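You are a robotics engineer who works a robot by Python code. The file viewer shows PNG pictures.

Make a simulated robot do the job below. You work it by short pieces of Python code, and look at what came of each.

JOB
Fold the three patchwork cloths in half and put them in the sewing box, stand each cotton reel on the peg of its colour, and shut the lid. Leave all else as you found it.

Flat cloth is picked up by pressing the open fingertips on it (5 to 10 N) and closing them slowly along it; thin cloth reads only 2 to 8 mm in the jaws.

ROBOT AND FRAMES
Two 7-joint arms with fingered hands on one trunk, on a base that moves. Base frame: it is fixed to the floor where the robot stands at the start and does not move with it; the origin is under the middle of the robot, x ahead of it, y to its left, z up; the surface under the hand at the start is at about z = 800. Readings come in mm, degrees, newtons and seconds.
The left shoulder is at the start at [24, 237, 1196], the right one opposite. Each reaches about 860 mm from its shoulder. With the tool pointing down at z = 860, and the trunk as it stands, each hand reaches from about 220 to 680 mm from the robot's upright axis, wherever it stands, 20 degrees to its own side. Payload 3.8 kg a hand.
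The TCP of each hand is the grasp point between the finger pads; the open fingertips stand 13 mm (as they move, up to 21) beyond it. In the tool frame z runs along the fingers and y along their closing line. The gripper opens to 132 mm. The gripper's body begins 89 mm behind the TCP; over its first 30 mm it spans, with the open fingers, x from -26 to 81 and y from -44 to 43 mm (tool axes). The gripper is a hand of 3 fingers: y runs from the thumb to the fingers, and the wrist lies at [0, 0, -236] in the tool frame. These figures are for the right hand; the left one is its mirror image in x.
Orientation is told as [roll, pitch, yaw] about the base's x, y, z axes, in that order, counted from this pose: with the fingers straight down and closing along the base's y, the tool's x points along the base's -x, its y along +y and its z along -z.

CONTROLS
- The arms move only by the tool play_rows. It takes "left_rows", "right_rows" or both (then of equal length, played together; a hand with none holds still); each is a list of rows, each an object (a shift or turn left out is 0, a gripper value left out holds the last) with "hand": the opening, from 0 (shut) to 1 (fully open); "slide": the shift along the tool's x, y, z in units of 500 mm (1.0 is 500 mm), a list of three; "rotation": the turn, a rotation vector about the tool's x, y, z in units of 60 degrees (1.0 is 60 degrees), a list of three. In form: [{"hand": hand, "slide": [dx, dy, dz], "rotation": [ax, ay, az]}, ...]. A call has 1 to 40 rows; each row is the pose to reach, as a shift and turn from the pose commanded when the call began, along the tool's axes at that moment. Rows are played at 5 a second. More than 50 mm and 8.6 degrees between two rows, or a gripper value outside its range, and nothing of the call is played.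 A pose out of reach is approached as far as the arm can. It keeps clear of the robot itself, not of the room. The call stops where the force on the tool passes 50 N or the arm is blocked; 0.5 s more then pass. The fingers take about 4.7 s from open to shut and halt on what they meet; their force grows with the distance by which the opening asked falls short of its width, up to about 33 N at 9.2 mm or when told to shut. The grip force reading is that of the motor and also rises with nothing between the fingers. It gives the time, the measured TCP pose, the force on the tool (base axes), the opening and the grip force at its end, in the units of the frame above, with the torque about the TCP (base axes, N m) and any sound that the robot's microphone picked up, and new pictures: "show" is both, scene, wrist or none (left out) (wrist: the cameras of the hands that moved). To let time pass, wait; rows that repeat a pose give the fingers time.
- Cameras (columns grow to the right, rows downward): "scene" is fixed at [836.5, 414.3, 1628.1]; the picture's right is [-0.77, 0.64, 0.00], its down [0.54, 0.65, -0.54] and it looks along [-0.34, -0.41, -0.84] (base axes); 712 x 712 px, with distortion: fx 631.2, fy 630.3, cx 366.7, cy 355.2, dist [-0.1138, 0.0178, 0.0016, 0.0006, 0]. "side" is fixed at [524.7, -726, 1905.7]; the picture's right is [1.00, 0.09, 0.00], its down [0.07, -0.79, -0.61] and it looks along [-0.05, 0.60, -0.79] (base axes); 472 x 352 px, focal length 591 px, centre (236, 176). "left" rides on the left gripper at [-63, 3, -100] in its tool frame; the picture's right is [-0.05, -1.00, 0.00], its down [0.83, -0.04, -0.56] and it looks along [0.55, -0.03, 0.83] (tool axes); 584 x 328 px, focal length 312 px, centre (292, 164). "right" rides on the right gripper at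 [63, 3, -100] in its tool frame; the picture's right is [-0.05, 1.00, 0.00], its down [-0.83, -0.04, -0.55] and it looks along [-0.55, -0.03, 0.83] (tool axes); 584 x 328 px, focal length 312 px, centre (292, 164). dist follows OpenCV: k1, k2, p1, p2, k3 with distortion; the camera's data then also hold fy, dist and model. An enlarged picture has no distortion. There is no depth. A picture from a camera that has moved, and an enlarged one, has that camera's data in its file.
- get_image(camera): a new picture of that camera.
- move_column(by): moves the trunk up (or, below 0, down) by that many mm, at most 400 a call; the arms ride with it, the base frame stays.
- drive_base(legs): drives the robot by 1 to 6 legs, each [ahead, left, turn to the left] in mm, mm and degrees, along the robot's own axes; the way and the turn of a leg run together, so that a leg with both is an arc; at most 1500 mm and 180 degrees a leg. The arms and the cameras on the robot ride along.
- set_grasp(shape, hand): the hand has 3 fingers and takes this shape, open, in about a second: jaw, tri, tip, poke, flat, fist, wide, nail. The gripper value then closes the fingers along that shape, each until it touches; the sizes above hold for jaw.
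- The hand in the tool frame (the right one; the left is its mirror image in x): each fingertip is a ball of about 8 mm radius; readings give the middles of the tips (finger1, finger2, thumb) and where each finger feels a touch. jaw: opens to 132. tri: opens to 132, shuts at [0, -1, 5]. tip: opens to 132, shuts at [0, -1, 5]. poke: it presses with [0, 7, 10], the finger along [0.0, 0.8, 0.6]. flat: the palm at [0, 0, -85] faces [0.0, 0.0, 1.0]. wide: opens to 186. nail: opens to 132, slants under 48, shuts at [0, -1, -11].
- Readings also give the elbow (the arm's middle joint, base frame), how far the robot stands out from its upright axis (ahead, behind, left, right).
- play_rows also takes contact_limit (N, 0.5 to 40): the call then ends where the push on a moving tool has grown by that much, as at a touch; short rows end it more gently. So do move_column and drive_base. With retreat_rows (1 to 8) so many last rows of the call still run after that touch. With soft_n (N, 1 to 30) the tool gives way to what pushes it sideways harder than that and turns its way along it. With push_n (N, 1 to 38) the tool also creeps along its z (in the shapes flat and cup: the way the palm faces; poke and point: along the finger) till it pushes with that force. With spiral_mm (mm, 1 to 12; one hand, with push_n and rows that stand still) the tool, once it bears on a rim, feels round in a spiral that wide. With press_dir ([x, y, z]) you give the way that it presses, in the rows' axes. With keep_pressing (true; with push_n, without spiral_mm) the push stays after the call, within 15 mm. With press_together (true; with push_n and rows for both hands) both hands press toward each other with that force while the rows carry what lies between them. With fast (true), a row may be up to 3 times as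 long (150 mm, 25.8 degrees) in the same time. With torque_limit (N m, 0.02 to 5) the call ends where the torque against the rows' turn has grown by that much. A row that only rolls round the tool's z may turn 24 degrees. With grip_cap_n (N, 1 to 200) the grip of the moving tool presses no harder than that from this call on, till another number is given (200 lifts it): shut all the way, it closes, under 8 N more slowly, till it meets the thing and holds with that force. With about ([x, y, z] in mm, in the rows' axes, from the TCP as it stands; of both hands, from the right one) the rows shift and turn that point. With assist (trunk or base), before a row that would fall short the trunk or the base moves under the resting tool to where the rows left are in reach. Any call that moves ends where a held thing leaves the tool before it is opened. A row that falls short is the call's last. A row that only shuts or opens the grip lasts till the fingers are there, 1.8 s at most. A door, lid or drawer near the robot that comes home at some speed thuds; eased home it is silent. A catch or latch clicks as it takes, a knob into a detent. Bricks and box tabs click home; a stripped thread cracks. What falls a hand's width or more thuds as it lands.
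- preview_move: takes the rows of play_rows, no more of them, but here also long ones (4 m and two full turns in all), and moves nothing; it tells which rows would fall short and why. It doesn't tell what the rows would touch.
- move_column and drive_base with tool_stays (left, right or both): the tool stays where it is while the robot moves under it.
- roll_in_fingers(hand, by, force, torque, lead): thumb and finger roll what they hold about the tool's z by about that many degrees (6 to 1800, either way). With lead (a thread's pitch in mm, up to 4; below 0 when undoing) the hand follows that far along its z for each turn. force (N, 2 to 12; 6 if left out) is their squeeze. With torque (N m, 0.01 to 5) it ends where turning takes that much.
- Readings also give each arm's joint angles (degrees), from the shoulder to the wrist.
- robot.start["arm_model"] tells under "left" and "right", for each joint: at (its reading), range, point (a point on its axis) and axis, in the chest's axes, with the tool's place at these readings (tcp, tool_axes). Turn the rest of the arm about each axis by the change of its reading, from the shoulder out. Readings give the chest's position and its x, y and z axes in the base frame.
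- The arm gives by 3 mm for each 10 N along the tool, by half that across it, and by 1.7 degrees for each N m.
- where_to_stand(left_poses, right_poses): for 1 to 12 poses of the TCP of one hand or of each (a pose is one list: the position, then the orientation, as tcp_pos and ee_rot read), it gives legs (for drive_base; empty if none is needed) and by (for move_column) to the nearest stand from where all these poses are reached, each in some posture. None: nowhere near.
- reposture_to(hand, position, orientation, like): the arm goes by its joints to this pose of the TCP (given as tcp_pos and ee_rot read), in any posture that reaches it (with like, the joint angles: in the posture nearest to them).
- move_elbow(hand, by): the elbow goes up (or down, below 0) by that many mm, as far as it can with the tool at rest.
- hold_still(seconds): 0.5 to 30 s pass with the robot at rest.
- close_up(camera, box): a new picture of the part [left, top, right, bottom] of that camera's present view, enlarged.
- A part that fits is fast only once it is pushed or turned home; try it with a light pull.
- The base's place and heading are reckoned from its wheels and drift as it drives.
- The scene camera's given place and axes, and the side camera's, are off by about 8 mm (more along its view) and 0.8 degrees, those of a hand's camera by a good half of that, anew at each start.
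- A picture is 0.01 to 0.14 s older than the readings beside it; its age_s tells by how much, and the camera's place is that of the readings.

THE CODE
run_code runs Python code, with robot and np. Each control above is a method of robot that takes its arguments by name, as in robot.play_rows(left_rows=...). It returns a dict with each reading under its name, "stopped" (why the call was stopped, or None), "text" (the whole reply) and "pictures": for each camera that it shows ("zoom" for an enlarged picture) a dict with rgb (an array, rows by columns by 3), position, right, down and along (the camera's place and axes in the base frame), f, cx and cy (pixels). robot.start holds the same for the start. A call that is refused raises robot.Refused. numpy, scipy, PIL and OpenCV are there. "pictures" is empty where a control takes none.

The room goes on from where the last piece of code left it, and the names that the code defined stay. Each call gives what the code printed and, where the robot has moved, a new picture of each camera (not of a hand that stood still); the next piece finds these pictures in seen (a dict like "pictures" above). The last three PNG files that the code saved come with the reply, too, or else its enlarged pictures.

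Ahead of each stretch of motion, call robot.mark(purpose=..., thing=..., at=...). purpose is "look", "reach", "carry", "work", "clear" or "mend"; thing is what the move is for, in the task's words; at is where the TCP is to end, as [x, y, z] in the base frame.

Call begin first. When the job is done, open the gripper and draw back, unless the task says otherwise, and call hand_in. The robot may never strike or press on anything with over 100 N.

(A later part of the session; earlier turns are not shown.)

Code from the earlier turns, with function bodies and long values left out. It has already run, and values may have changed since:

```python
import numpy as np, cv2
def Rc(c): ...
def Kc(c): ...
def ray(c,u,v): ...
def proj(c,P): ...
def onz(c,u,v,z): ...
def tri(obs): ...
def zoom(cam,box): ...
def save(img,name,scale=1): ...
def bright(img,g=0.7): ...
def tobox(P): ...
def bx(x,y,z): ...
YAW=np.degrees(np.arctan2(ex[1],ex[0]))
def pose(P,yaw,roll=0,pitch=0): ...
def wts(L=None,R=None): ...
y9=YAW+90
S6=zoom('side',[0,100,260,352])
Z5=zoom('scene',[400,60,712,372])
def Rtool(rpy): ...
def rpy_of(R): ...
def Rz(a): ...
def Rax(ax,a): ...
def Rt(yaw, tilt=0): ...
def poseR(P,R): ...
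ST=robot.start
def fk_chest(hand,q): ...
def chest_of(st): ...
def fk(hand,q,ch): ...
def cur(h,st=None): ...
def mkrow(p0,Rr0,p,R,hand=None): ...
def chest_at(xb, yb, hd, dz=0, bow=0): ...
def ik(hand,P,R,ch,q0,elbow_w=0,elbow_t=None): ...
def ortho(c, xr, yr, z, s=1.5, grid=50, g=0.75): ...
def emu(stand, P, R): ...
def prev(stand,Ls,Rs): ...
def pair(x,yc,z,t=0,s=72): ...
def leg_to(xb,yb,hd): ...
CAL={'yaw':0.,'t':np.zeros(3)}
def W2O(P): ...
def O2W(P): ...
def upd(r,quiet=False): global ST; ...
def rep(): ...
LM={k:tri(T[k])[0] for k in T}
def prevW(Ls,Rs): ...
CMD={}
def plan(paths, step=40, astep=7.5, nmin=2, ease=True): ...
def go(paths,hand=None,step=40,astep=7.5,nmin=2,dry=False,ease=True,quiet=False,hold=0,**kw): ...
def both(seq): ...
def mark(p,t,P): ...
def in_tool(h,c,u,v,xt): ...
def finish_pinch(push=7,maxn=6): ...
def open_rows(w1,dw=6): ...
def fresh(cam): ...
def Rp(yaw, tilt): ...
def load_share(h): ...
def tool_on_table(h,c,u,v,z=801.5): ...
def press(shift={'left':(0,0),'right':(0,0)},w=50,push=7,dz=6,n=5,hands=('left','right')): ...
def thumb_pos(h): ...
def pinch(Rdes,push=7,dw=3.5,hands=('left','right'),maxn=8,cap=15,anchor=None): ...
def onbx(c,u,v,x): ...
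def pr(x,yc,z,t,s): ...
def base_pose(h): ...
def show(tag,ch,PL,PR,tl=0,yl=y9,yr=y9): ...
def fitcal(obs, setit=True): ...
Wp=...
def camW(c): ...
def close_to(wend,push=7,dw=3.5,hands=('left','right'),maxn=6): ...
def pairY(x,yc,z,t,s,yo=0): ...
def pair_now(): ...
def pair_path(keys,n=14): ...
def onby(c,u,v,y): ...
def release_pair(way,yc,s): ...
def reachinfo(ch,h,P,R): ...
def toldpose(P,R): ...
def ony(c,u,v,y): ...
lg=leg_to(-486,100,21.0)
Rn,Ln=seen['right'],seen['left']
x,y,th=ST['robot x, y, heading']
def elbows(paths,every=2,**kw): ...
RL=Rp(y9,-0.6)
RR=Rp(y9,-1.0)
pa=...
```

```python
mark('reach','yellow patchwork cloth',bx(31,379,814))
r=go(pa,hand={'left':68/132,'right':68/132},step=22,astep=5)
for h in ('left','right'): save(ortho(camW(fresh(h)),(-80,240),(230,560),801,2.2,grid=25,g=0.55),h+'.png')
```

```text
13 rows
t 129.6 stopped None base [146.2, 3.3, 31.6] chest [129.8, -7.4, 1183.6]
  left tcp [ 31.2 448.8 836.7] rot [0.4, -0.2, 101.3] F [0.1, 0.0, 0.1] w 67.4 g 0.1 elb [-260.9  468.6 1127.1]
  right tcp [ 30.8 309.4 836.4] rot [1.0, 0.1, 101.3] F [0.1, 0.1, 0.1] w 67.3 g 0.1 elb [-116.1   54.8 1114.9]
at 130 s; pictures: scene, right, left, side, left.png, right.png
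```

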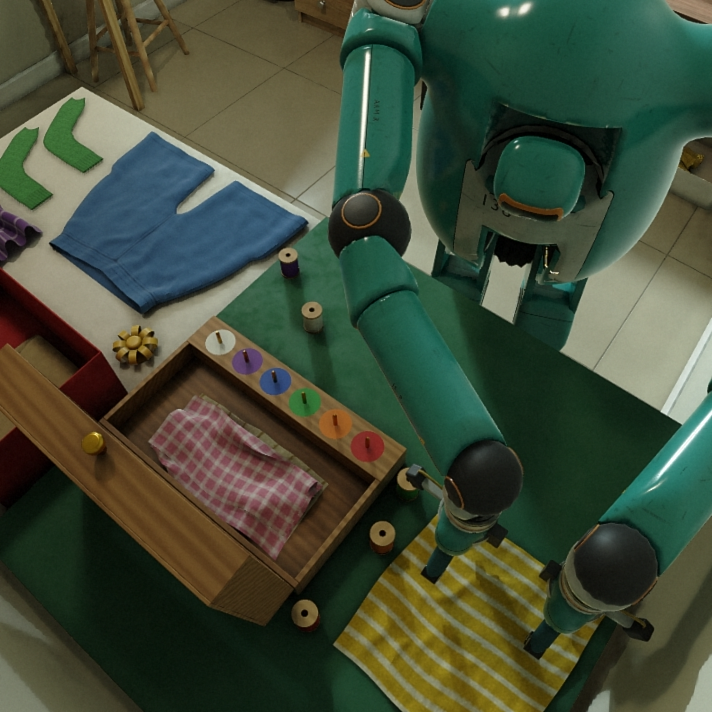

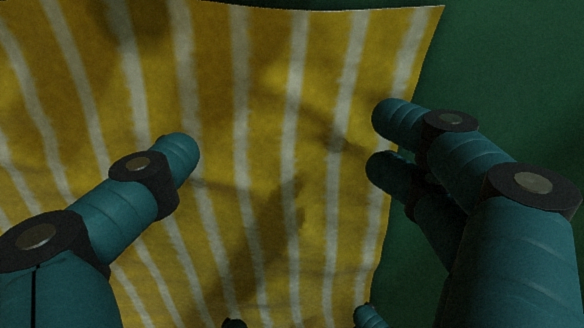

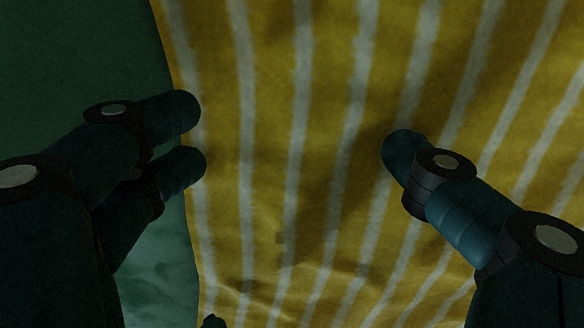

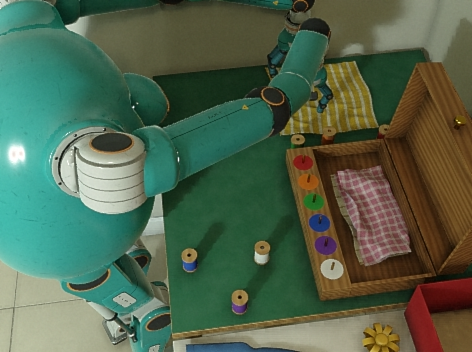

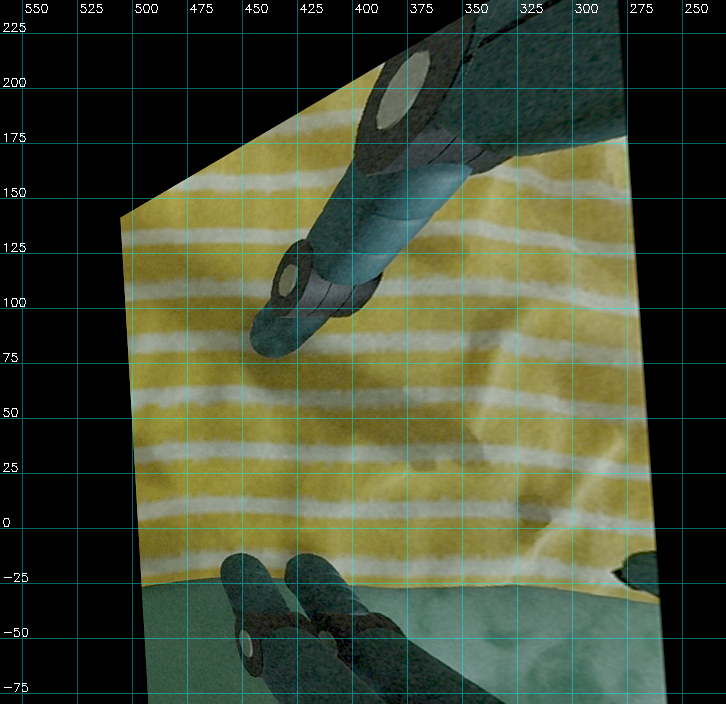

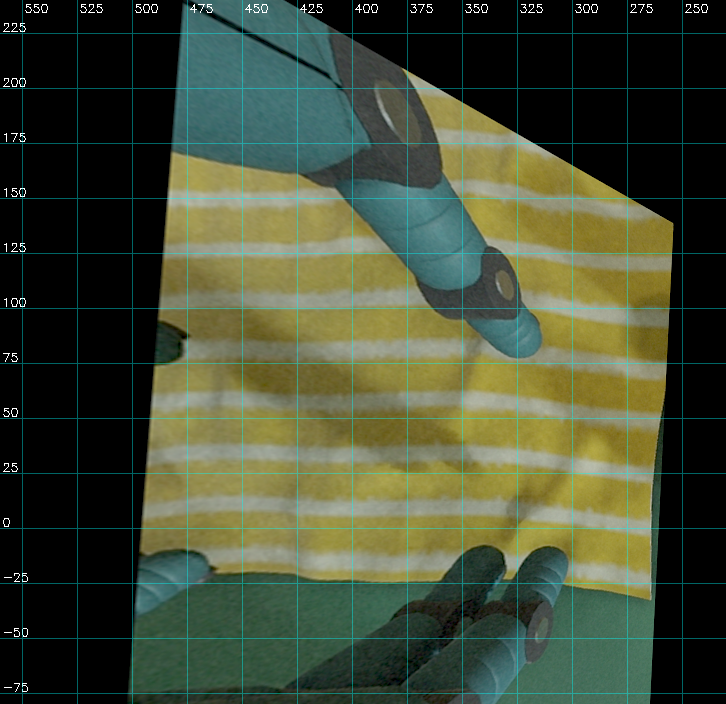

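```python
mark('work','yellow patchwork cloth',bx(31,379,813))
rows={}
for h,sy in (('left',-2),('right',0)):
    rows[h+'_rows']=[{'hand':68/132,'slide':[0,sy/500,d/500]} for d in (5,10,12,13,13,13,13,13)]
r=upd(robot.play_rows(**rows,push_n=7,grip_cap_n=15)); CMD.clear()
for h in ('left','right'): print(h,load_share(h),ST[h+'_fingertips'])
if not r['stopped']: close_to(24)
Z=zoom('scene',[400,460,660,712]); save(bright(Z['rgb']),'a.png')
```

```text
t 131.5 stopped None base [146.2, 3.3, 31.6] chest [128.8, -8.2, 1183.5]
  left tcp [ 32.7 448.7 814.6] rot [0.3, -0.2, 101.3] F [0.1, 0.7, 9.5] w 67.5 g 0.1 elb [-256.8  452.5 1116. ]
  right tcp [ 30.1 309.4 811.7] rot [0.8, 0.1, 101.3] F [0.2, -1.0, 9.5] w 67.3 g 0.0 elb [-125.5   63.8 1104.1]
left (array([-0.7, -0.2, -9.5]), np.float64(-11.50270300593621)) [[-12.8, 42.4, 5.2], [11.8, 41.7, 4.7], [-0.3, -43.1, 4.2]]
right (array([ 1. ,  0.1, -9.5]), np.float64(-9.061326298380946)) [[12.0, 41.5, 5.1], [-12.8, 41.3, 5.8], [-0.1, -42.9, 4.8]]
t 134.7 stopped stopped in row 6 (left hand): the held thing left the tool; the commanded pose is now the measured one base [146.2, 3.3, 31.6] chest [129.1, -7.8, 1183.4]
  left tcp [ 33.  449.  815.1] rot [0.3, -0.2, 101.2] F [0.8, -0.1, 4.4] w 49.0 g 0.0 elb [-256.7  453.2 1116. ]
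  right tcp [ 29.6 310.7 812.2] rot [1.1, -0.1, 101.3] F [-2.1, -1.1, 5.0] w 48.5 g 0.0 elb [-126.3   65.  1104.1]
    left (array([ 0.2, -0.7, -4.4]), np.float64(18.66955511745532)) [[-12.0, 34.2, 4.7], [12.4, 32.9, 5.1], [-0.1, -32.5, 3.9]]
    right (array([ 0.7,  2.4, -5. ]), np.float64(-20.07303965415719)) [[11.4, 32.8, 4.8], [-12.4, 33.2, 5.4], [0.6, -31.6, 3.0]]
t 137.9 stopped stopped in row 2 (left hand): the held thing left the tool; the commanded pose is now the measured one base [146.2, 3.3, 31.6] chest [129.1, -7.8, 1183.5]
  left tcp [ 32.9 448.3 815.4] rot [0.3, -0.2, 101.3] F [2.3, 0.7, 4.2] w 44.2 g 0.0 elb [-257.5  454.7 1116.1]
  right tcp [ 29.1 311.6 812.5] rot [1.1, -0.1, 101.3] F [-2.2, -0.7, 3.1] w 45.1 g 0.0 elb [-126.2   65.  1105. ]
    left (array([-0.3, -2.4, -4.2]), np.float64(33.39208098406978)) [[-12.1, 30.4, 5.9], [11.9, 29.9, 5.6], [-0.3, -31.6, 4.8]]
    right (array([ 0.2,  2.4, -3.1]), np.float64(-35.69040007872504)) [[12.1, 29.8, 4.9], [-12.2, 29.4, 5.6], [0.6, -31.6, 3.0]]
t 141.7 stopped stopped in row 3 (right hand): the held thing left the tool; the commanded pose is now the measured one base [146.2, 3.3, 31.6] chest [129.0, -7.8, 1183.5]
  left tcp [ 32.7 448.6 814.7] rot [0.3, -0.2, 101.3] F [1.0, 0.1, 2.0] w 22.8 g 9.5 elb [-257.5  454.7 1116.1]
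  right tcp [ 28.7 311.2 812.3] rot [1.2, -0.1, 101.3] F [-0.5, -0.1, 5.7] w 33.7 g 0.0 elb [-126.2   64.9 1103.9]
    left (array([ 0.1, -1. , -2. ]), np.float64(20.12431551885705)) [[-11.9, 16.1, 2.8], [11.9, 13.3, 2.6], [-0.2, -13.8, 1.2]]
    right (array([-0. ,  0.6, -5.7]), np.float64(-2.809788809013412)) [[11.5, 24.3, 5.3], [-12.0, 26.0, 4.7], [0.1, -24.6, 3.8]]
t 143.1 stopped stopped in row 1 (right hand): the held thing left the tool; the commanded pose is now the measured one base [146.2, 3.3, 31.7] chest [128.9, -7.8, 1183.5]
  left tcp [ 32.3 448.1 815.5] rot [0.4, -0.2, 101.3] F [-0.6, 0.3, 1.7] w 23.5 g 0.0 elb [-257.5  454.7 1116.1]
  right tcp [ 28.6 311.7 812.3] rot [1.2, -0.1, 101.3] F [-1.1, -0.7, 5.1] w 27.8 g 0.0 elb [-126.2   64.9 1103.9]
  >> left_touch: [-, -, [4.7, -24.1, 15.8]]
    left (array([-0.4,  0.5, -1.7]), np.float64(18.985517486713093)) [[-11.2, 19.5, 5.2], [12.1, 21.5, 5.1], [-0.1, -20.7, 4.2]]
    right (array([ 0.5,  1.3, -5.1]), np.float64(-5.323902769552199)) [[12.3, 22.7, 4.2], [-11.9, 22.4, 5.0], [0.2, -21.4, 3.3]]
t 144.2 stopped stopped in row 1 (right hand): the held thing left the tool; the commanded pose is now the measured one base [146.2, 3.3, 31.6] chest [129.2, -7.7, 1183.4]
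  left tcp [ 32.7 448.1 815.6] rot [0.4, -0.2, 101.3] F [0.1, 0.2, 0.5] w 23.5 g 0.1 elb [-257.2  454.6 1117. ]
  right tcp [ 28.9 311.8 812. ] rot [1.2, -0.1, 101.3] F [-0.9, -0.8, 5.3] w 23.6 g 0.1 elb [-126.9   66.  1103.9]
    left (array([-0.2, -0.1, -0.5]), np.float64(97.4508985075082)) [[-12.1, 18.6, 4.8], [11.3, 19.8, 4.9], [-0.5, -22.4, 6.0]]
    right (array([ 0.6,  1.2, -5.3]), np.float64(-5.436360310883558)) [[12.3, 20.1, 5.6], [-11.9, 20.0, 4.9], [0.3, -19.2, 3.4]]
at 144 s; pictures: scene, right, left, side, a.png
```

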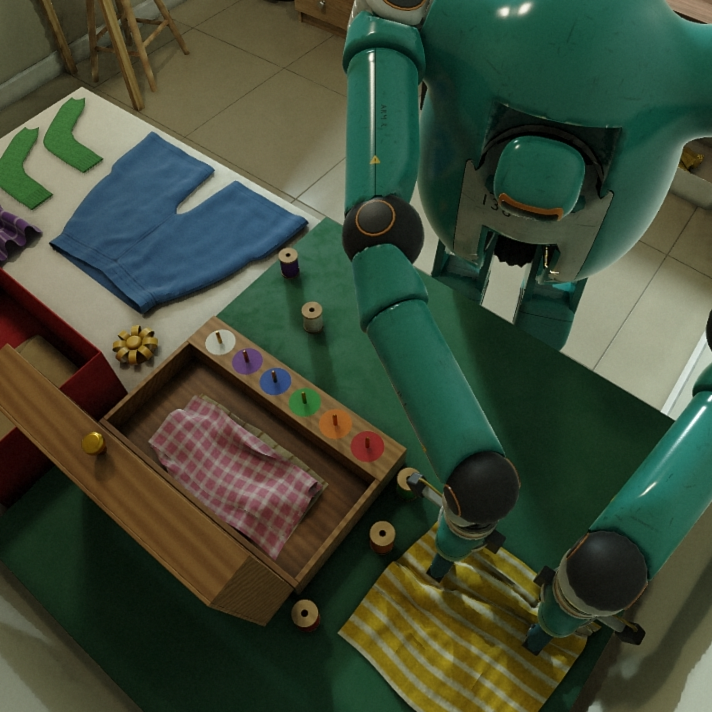

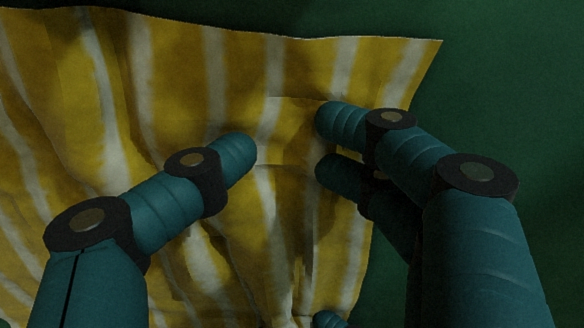

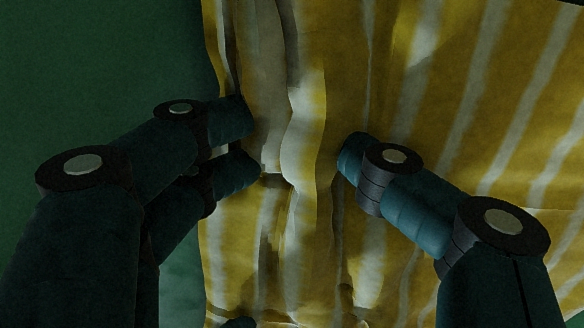

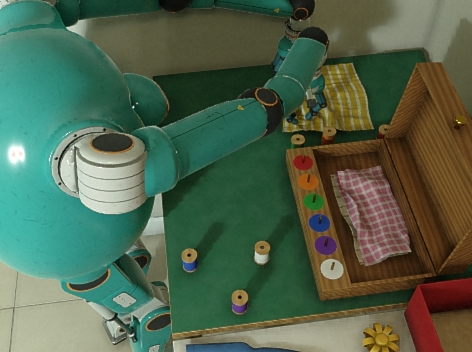

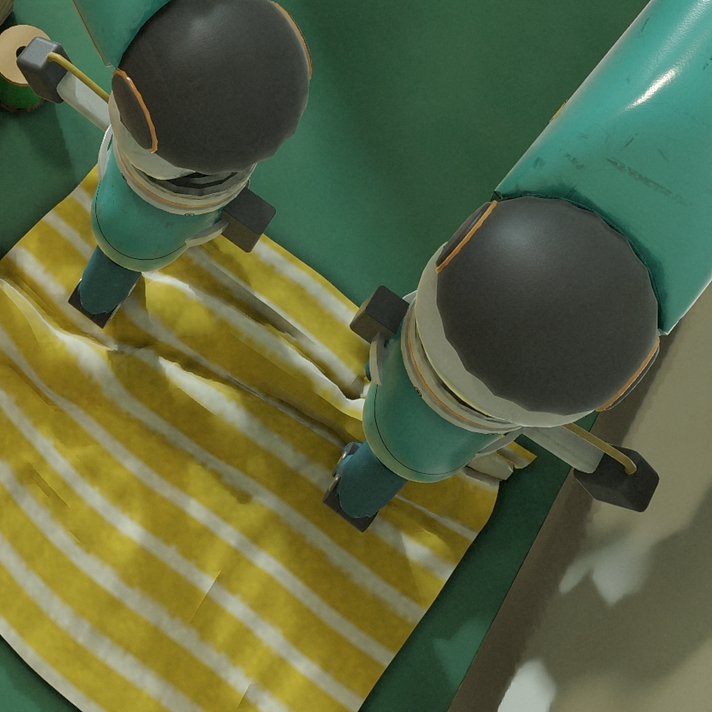

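```python
zr=zoom('right',[170,30,410,328]); save(bright(zr['rgb'],0.55),'a.png',2)
zl=zoom('left',[150,200,380,328]); save(bright(zl['rgb'],0.5),'b.png',1.6)
Sx=zoom('side',[265,70,355,138]); save(bright(Sx['rgb']),'c.png',2)
```

```text
at 144 s; pictures: a.png, b.png, c.png
```

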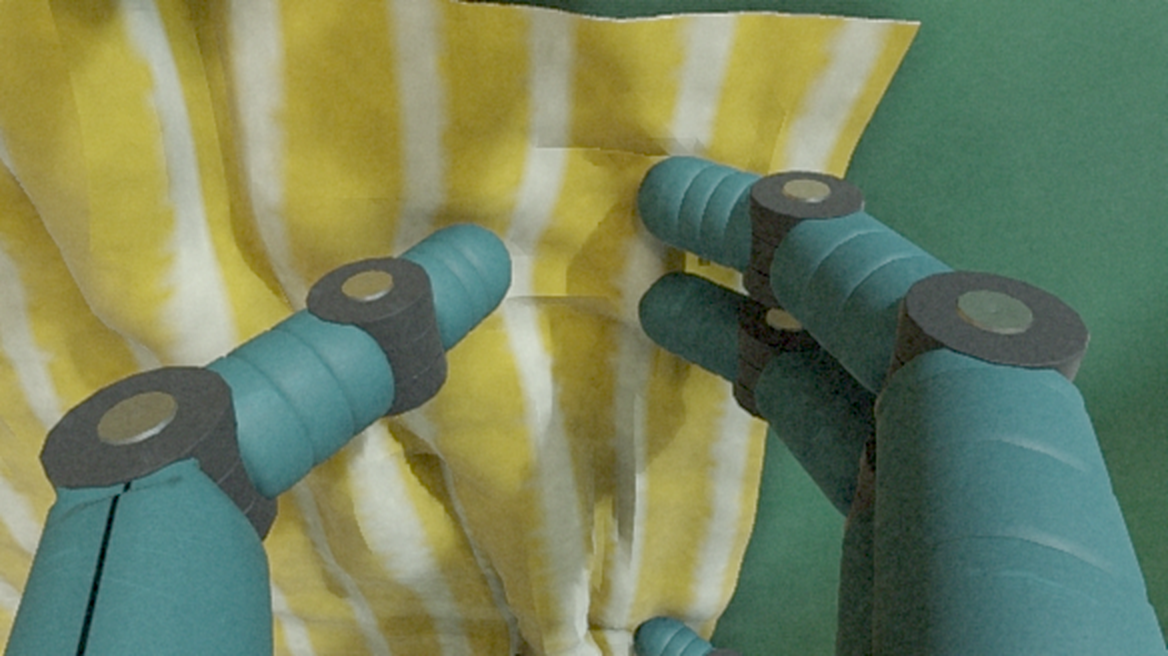

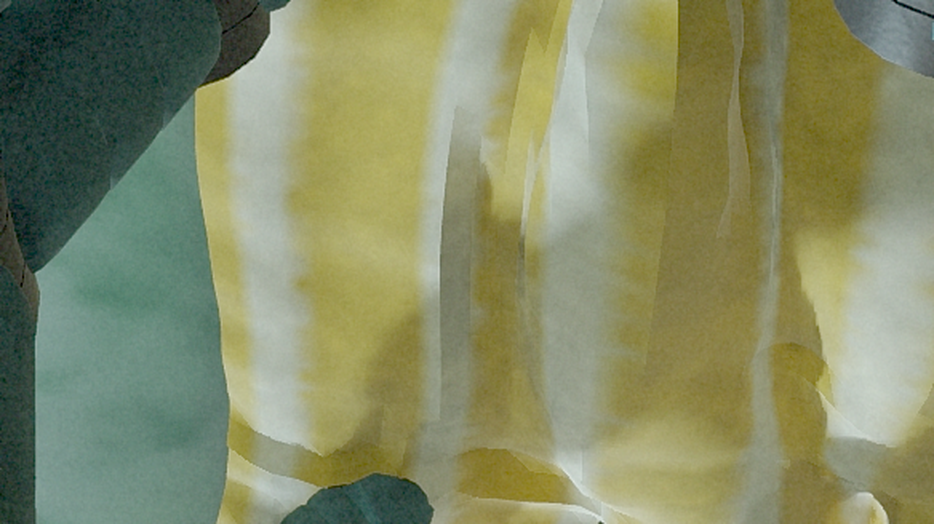

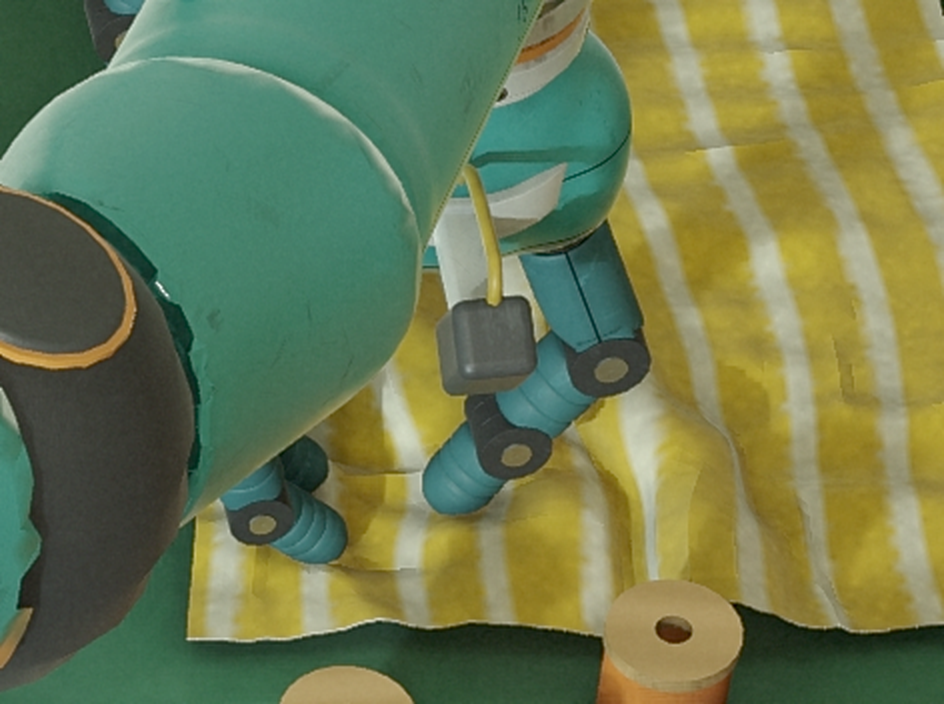

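```python
mark('mend','yellow patchwork cloth',bx(30,305,835))
r=upd(robot.play_rows(left_rows=[{'hand':w/132} for w in (19,15,12,0)],push_n=6,grip_cap_n=15)); CMD.clear()
print(ST['left_fingertips'])
if ST['left_grasp_force']>8 and ST['left_gripper_width']>1:
    RR=Rp(y9,-0.5)
    r=go({'left':[(bx(32,447,822),Rp(y9,0)),(bx(36,444,838),Rp(y9,0)),(bx(40,442,852),Rp(y9,0))],'right':[(bx(29,311,826),RR),(bx(31,306,838),RR),(bx(33,301,840),RR)]},hand={'left':0,'right':lambda s:(24 if s<0.15 else 66)/132},step=5,nmin=10)
    Sx=zoom('side',[265,70,355,138]); save(bright(Sx['rgb']),'c.png',2)
    Z=zoom('scene',[380,460,640,712]); save(bright(Z['rgb']),'a.png')
```

```text
t 146.8 stopped None base [146.2, 3.3, 31.6] chest [128.7, -8.0, 1183.4]
  left tcp [ 33.3 448.4 815.2] rot [0.4, -0.1, 101.3] F [-0.5, -0.9, 3.6] w 0.0 g 15.4 elb [-255.9  452.2 1115.9]
  right tcp [ 28.3 312.2 812.6] rot [1.0, -0.1, 101.4] F [-2.1, -1.5, 7.1] w 25.9 g 0.0 elb [-126.    65.8 1104.1]
[[-12.0, 5.7, 5.0], [11.3, 7.8, 4.9], [-0.1, -8.4, 4.6]]
at 147 s; pictures: scene, left, side
```

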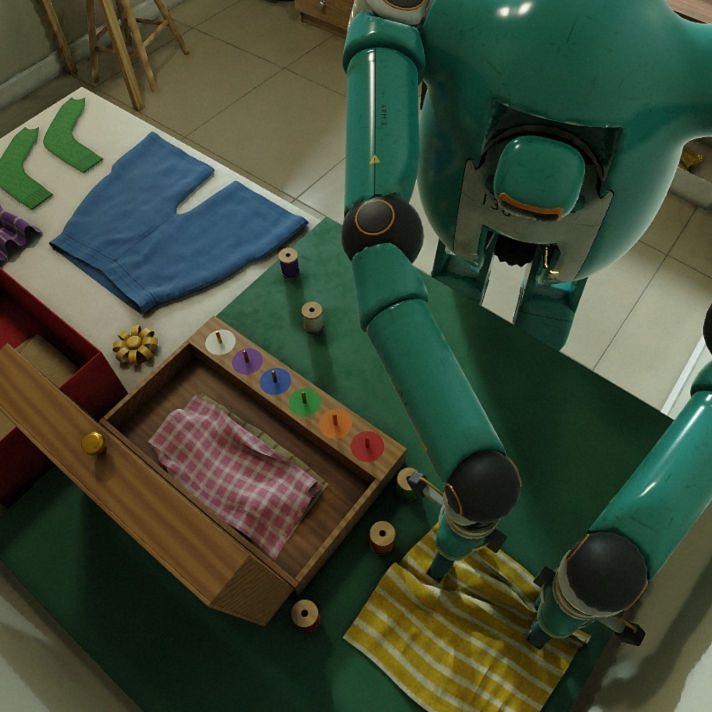

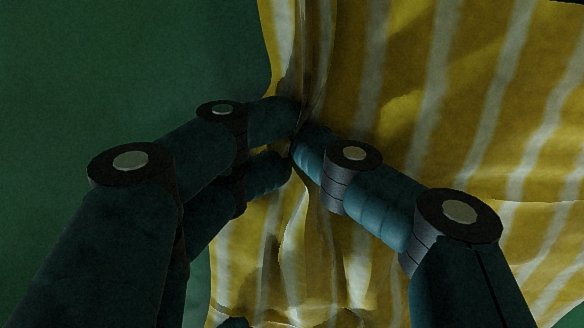

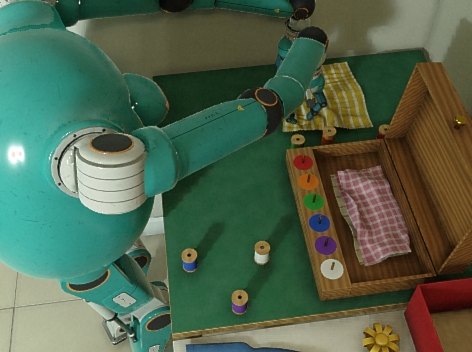

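```python
RR=Rp(y9,-0.5)
r=go({'left':[(bx(33,447,822),Rp(y9,0)),(bx(37,444,838),Rp(y9,0)),(bx(41,442,852),Rp(y9,0))],'right':[(bx(29,311,826),RR),(bx(31,306,838),RR),(bx(33,301,840),RR)]},hand={'left':0,'right':lambda s:(26 if s<0.15 else 66)/132},step=5,nmin=10)
Sx=zoom('side',[265,70,355,138]); save(bright(Sx['rgb']),'c.png',2)
Z=zoom('scene',[380,460,640,712]); save(bright(Z['rgb']),'a.png')
save(ortho(camW(fresh('right')),(-80,200),(230,500),801,2.6,grid=25,g=0.55),'b.png')
```

```text
11 rows
t 150.3 stopped None base [146.2, 3.3, 31.6] chest [129.5, -7.4, 1183.5]
  left tcp [ 40.9 442.2 849.7] rot [0.1, -0.1, 101.0] F [0.4, -0.2, 0.0] w 0.0 g 14.8 elb [-253.2  455.6 1134.2]
  right tcp [ 33.8 300.  836.7] rot [0.9, 0.1, 101.0] F [-0.1, -0.1, 0.0] w 65.8 g 0.0 elb [-110.1   43.3 1111. ]
at 150 s; pictures: scene, right, left, side, c.png, a.png, b.png
```

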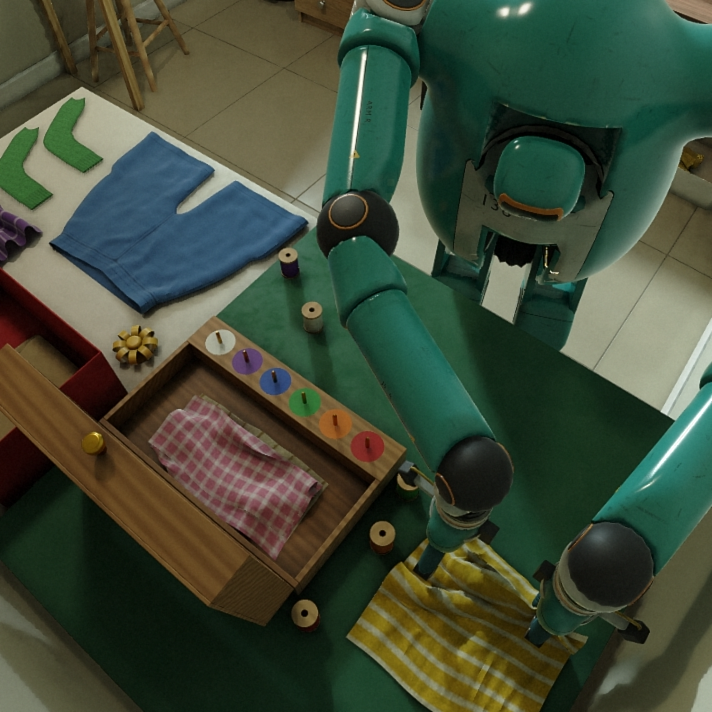

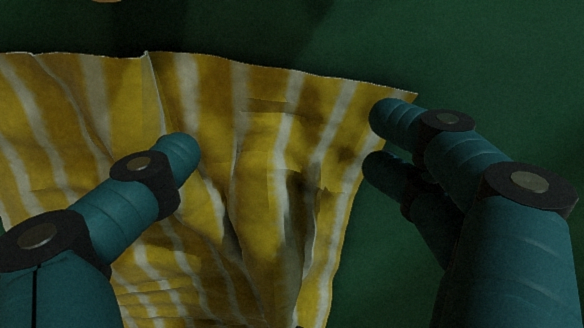

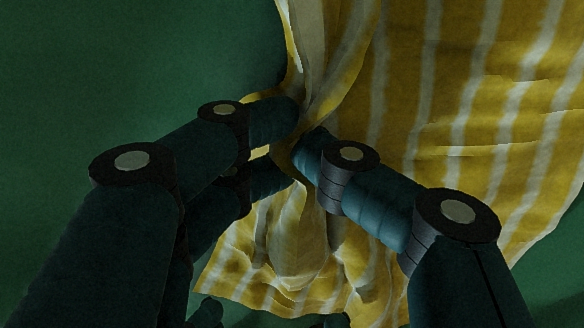

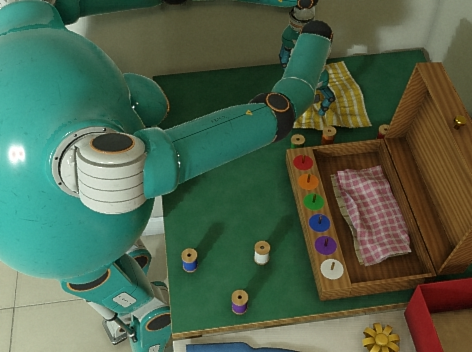

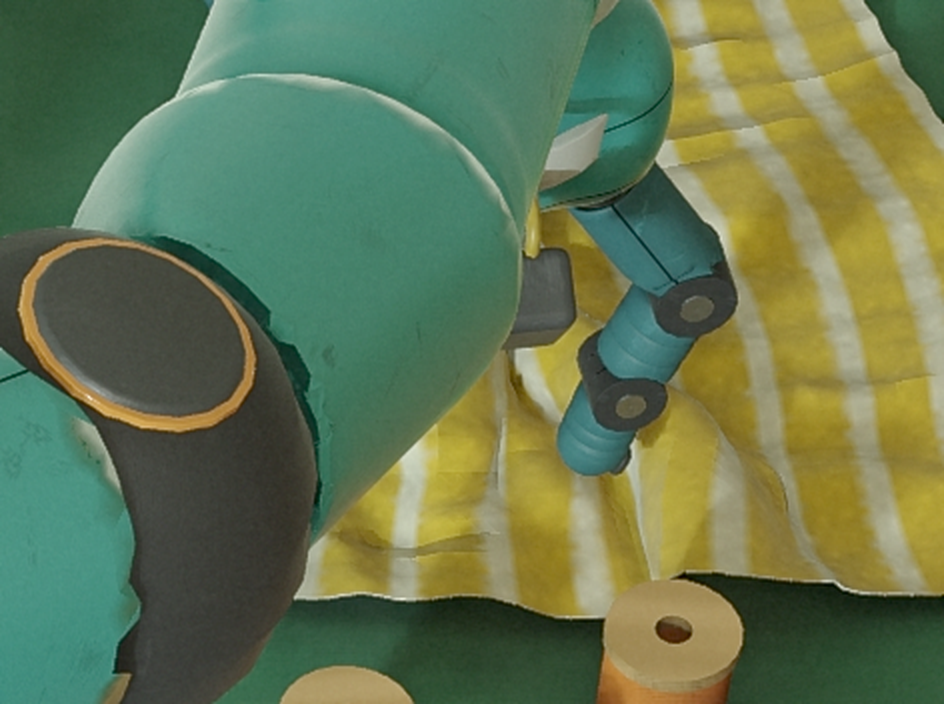

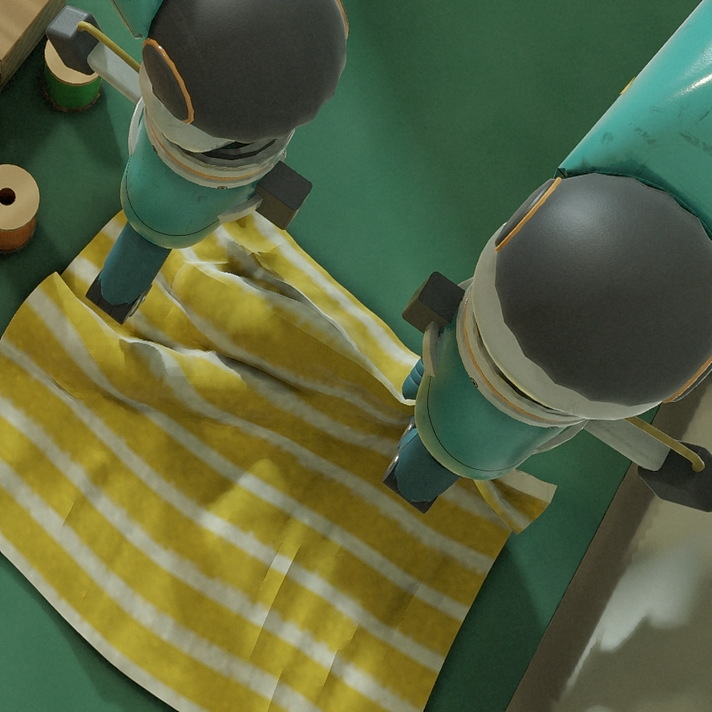

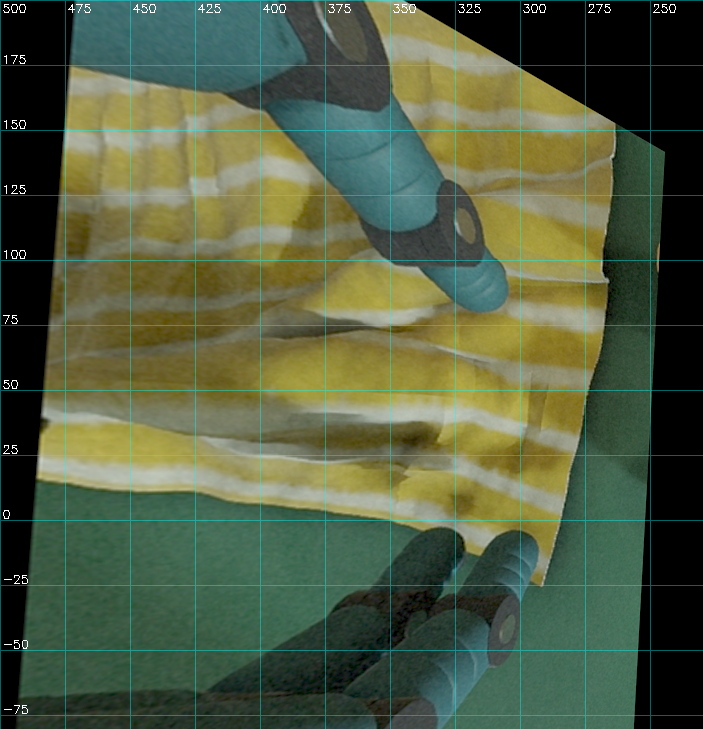

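```python
mark('mend','yellow patchwork cloth',bx(42,313,812))
RR=Rp(y9-8,-0.3)
r=go({'right':[(bx(36,311,828),RR),(bx(36,313,818),RR)]},hand={'right':60/132},step=6,nmin=4)
if r is not None:
    r=upd(robot.play_rows(right_rows=[{'hand':60/132,'slide':[0,0,3/500]}]*4,push_n=8,grip_cap_n=15)); CMD.clear()
    print(load_share('right'))
    for it in range(5):
        w0=ST['right_gripper_width']; ws=[w for w in np.arange(w0-4,11.9,-4)]
        rows=[{'hand':float(w/132),'slide':[0,float(-(w0-w)/4/500),0]} for w in ws]+[{'hand':0,'slide':[0,float(-max(w0-8,0)/4/500),0]}]
        r=upd(robot.play_rows(right_rows=rows,push_n=8,grip_cap_n=15)); print(load_share('right'),ST['right_fingertips'])
        if not r['stopped']: break
    zr=zoom('right',[170,30,410,280]); save(bright(zr['rgb'],0.55),'a.png',1.6)
```

```text
7 rows
t 152.1 stopped None base [146.2, 3.3, 31.6] chest [129.5, -7.4, 1183.5]
  left tcp [ 40.8 442.2 849.4] rot [0.1, -0.1, 101.0] F [0.4, -0.3, -0.1] w 0.0 g 15.0 elb [-253.2  455.6 1134.2]
  right tcp [ 35.5 313.3 817.7] rot [0.2, 0.2, 93.1] F [0.2, -0.2, 0.1] w 59.8 g 0.1 elb [-128.9   71.4 1107.9]
t 153.3 stopped None base [146.2, 3.3, 31.6] chest [129.0, -7.9, 1183.5]
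  left tcp [ 40.3 441.7 848.5] rot [0.1, -0.1, 101.0] F [0.1, 0.0, 0.2] w 0.0 g 15.2 elb [-253.3  454.7 1133.9]
  right tcp [ 35.3 313.3 811.6] rot [0.7, 0.1, 93.1] F [0.7, -0.5, 9.7] w 59.6 g 0.1 elb [-134.2   76.7 1107.1]
  >> right_touch: [-, -, [3.4, -42.9, 13.6]]
(array([ 0.6, -0.6, -9.7]), np.float64(39.0232388841429))
t 156.2 stopped None base [146.1, 3.3, 31.6] chest [128.2, -8.3, 1183.8]
  left tcp [ 39.9 441.7 849.6] rot [0.0, -0.1, 101.0] F [0.5, -0.4, 0.0] w 0.0 g 14.7 elb [-253.3  454.7 1133.9]
  right tcp [ 46.3 311.8 809.9] rot [0.3, 0.0, 93.2] F [-5.0, -1.9, 10.2] w 12.1 g 15.4 elb [-153.1  103.9 1116. ]
(array([  1.6,   5.2, -10.2]), np.float64(4.103072085445466)) [[11.7, 12.4, 2.3], [-11.5, 9.1, 3.3], [0.1, -4.9, 0.5]]
at 156 s; pictures: scene, right, side, a.png
```

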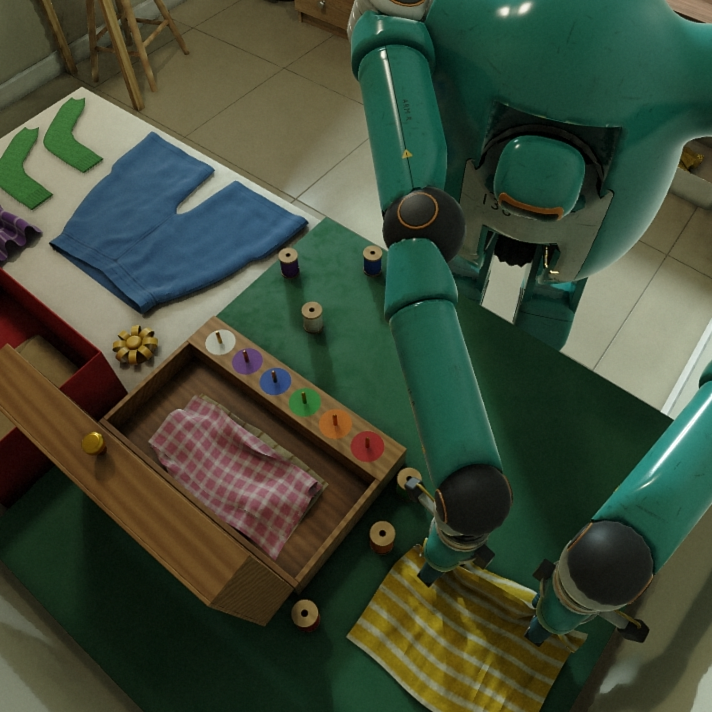

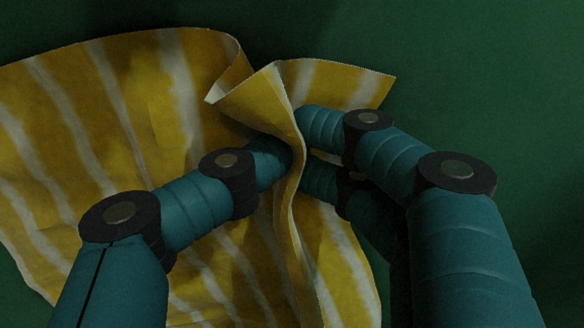

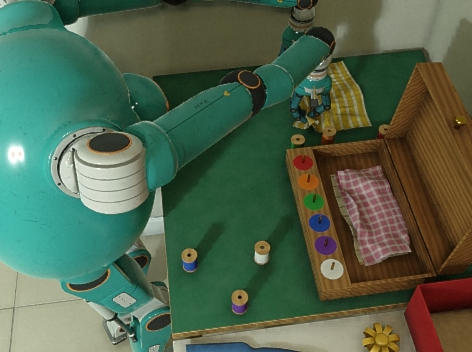

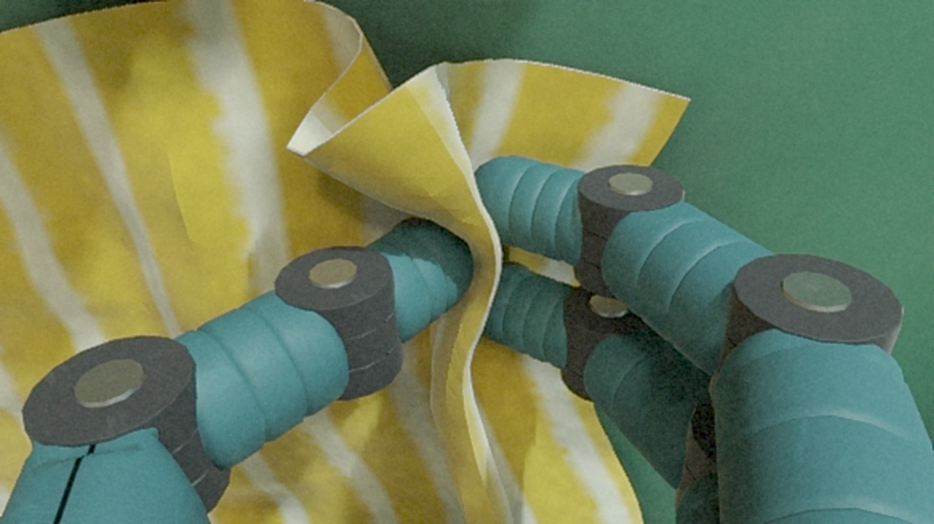

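```python
mark('carry','yellow patchwork cloth',bx(30,368,1092))
pa={'left':[(bx(43,441,872),Rp(y9,0)),(bx(45,440,930),Rp(y9,0)),(bx(42,440,1010),Rp(y9,0)),(bx(28,438,1092),Rp(y9,0))],
    'right':[(bx(45,308,860),Rp(y9-6,0)),(bx(45,302,930),Rp(y9-2,0)),(bx(42,300,1010),Rp(y9,0)),(bx(28,296,1092),Rp(y9,0))]}
elbows(pa,step=20,every=3)
r=go(pa,hand={'left':0,'right':0},step=20)
Z=zoom('scene',[380,380,712,712]); save(bright(Z['rgb']),'a.png')
Sx=zoom('side',[240,0,420,140]); save(bright(Sx['rgb']),'b.png',2)
```

```text
left [([-255.0, 454.0, 1136.0], 36, 0.0), ([-253.0, 457.0, 1149.0], 37, 0.0), ([-253.0, 463.0, 1174.0], 40, 0.0), ([-254.0, 468.0, 1202.0], 41, 0.0), ([-256.0, 468.0, 1232.0], 42, 0.0), ([-261.0, 471.0, 1257.0], 43, 0.0), ([-261.0, 471.0, 1261.0], 43, 0.0)]
right [([-142.0, 88.0, 1115.0], 21, 0.0), ([-114.0, 55.0, 1131.0], 37, 0.0), ([-101.0, 41.0, 1156.0], 44, 0.0), ([-96.0, 38.0, 1184.0], 46, 0.0), ([-96.0, 39.0, 1214.0], 46, 0.0), ([-98.0, 39.0, 1241.0], 47, 0.0), ([-99.0, 39.0, 1244.0], 47, 0.0)]
17 rows
t 160.4 stopped None base [146.2, 3.3, 31.6] chest [129.9, -7.2, 1183.4]
  left tcp [  28.5  436.5 1092.5] rot [0.0, 0.2, 101.2] F [1.6, -4.5, 0.1] w 0.0 g 14.5 elb [-260.9  473.6 1261. ]
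  right tcp [  28.8  296.7 1087.5] rot [-0.1, -0.2, 101.1] F [-1.0, 4.7, -0.1] w 5.2 g 14.7 elb [ -95.    37.5 1238.1]
at 161 s; pictures: scene, right, left, side, a.png, b.png
```

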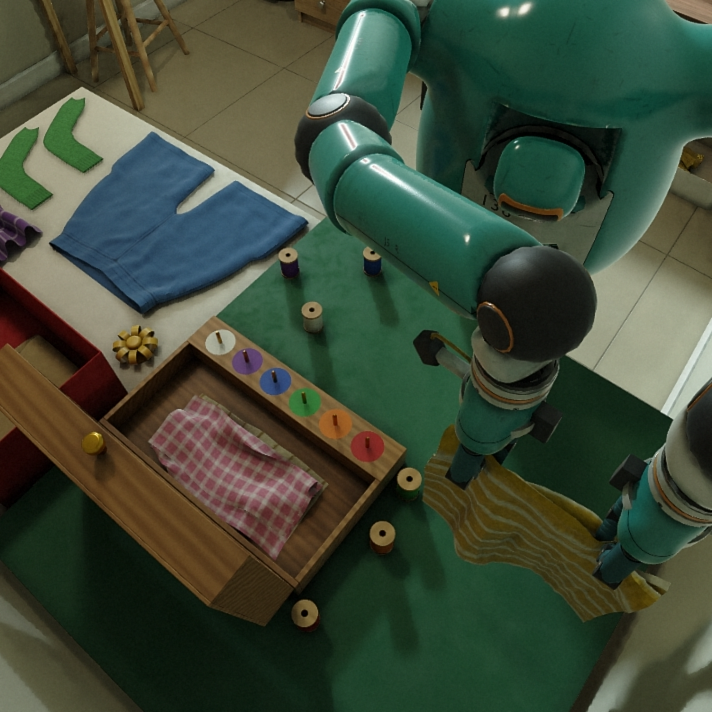

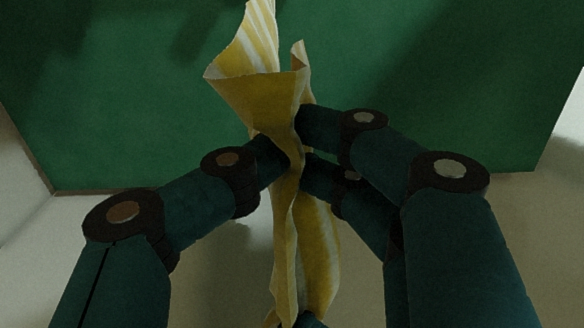

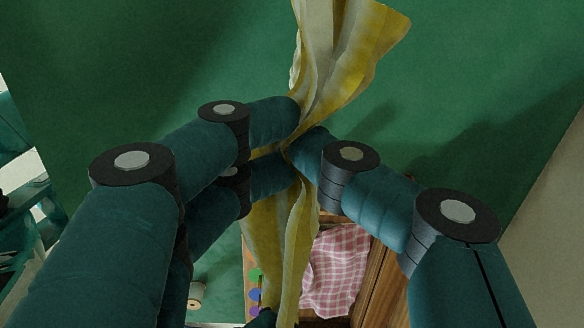

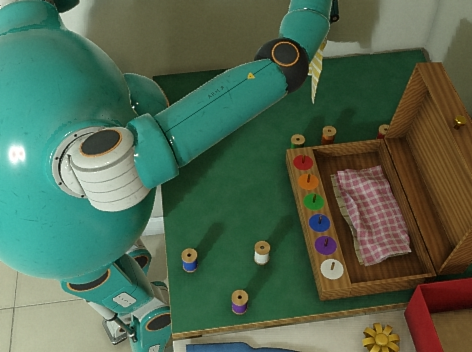

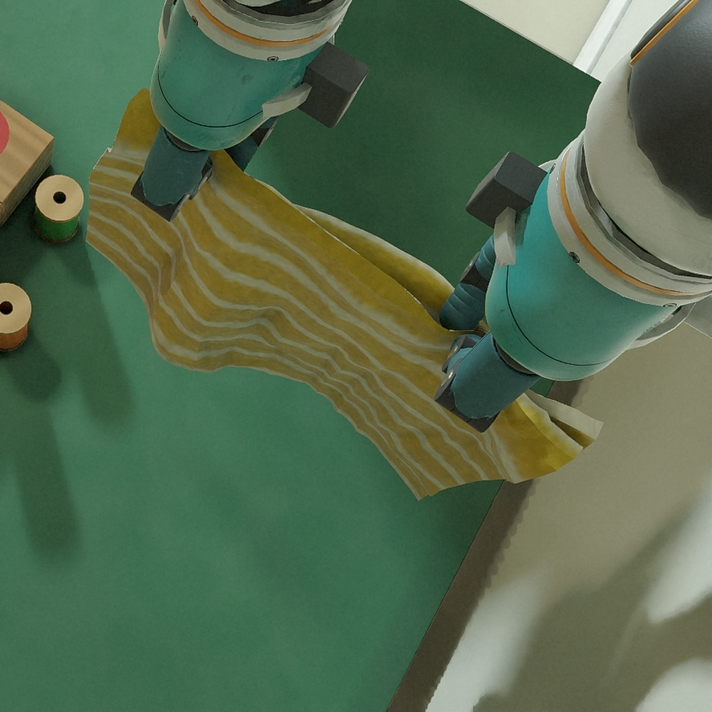

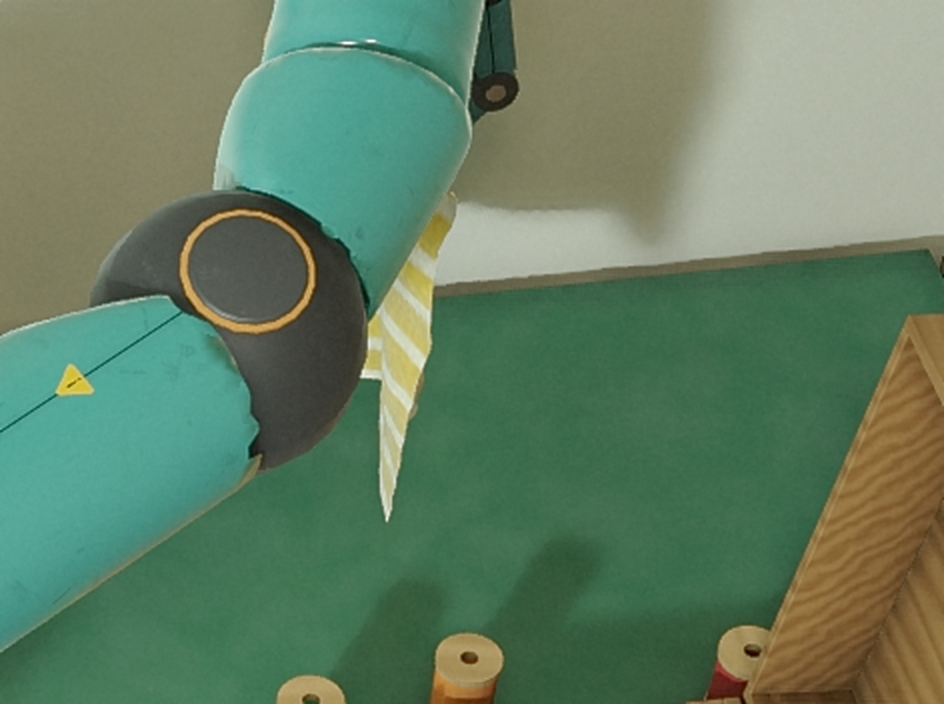

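```python
Rn,Ln=camW(seen['right']),camW(seen['left'])
for nm,o in [('BR',[(Z,88,240),(Sx,387/2,520/2)]),('hemR',[(Z,143,90),(Rn,298,41)]),('sideR',[(Z,93,175),(Rn,204,77)])]:
    P,e=tri(o); print(nm,tobox(P),e)
print('BL',[onbx(Z,420,498,x) for x in (20,30,40)])
st=(-482,98,-5)
ch=chest_at(*st)
for x,z,t in [(70,1040,5),(175,930,22),(115,872,10),(115,872,5)]:
    print(x,z,t,reachinfo(ch,'left',bx(x,72,z),Rt(y9,t)),reachinfo(ch,'right',bx(x,-64,z),Rt(y9,t)))
for nm,P in (('L',(28,436)),('R',(28,297))):
    rel=Rz(-25.5)[:2,:2]@(np.array(P)-[-484.6,102]); print(nm,rel+[-482,98])
```

```text
BR [ 38.6 255.  909.1] [0.1, 0.1]
hemR [  22.6  257.  1085.2] [2.2, 2.2]
sideR [  62.9  265.7 1070.7] [4.8, 4.8]
BL [array([ 20. , 490. , 825.2]), array([ 30. , 484.9, 855.8]), array([ 40. , 479.9, 886.3])]
70 1040 5 (65, np.float64(0.0), 319) (71, np.float64(0.0), -248)
175 930 22 (51, np.float64(0.0), 291) (58, np.float64(0.0), -221)
115 872 10 (54, np.float64(0.0), 298) (61, np.float64(0.0), -228)
115 872 5 (44, np.float64(0.0), 275) (52, np.float64(0.0), -206)
L [124.5 178.8]
R [64.6 53.3]
at 161 s; pictures: none, as the robot has not moved
```

```python
mark('carry','yellow patchwork cloth',bx(70,5,1040))
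lg=leg_to(-484,100,-4); print(lg)
r=upd(robot.drive_base(legs=[lg])); CMD.clear()
x,y,th=ST['robot x, y, heading']; print('stand',tobox(O2W(np.array([x,y,0]))),th-YAW-CAL['yaw'], ST['stands out'])
```

```text
[0.29510316951856297, -2.2039178588960087, -24.469190503535383]
t 162.2 stopped None base [146.8, 2.9, 7.3] chest [128.3, -2.5, 1183.6]
  left tcp [ 121.1  195.8 1093. ] rot [0.1, 0.0, 77.2] F [-0.3, -4.5, 0.3] w 0.0 g 15.1 elb [-127.6  347.7 1262. ]
  right tcp [  64.3   67.6 1088.3] rot [0.0, -0.3, 77.1] F [0.5, 4.1, -0.2] w 5.2 g 15.3 elb [-154.1 -118.1 1238.2]
stand [-484.1  101.6    0. ] -3.830809496464618 [650.0, 280.0, 340.0, 310.0]
at 163 s; pictures: scene, right, left, side
```

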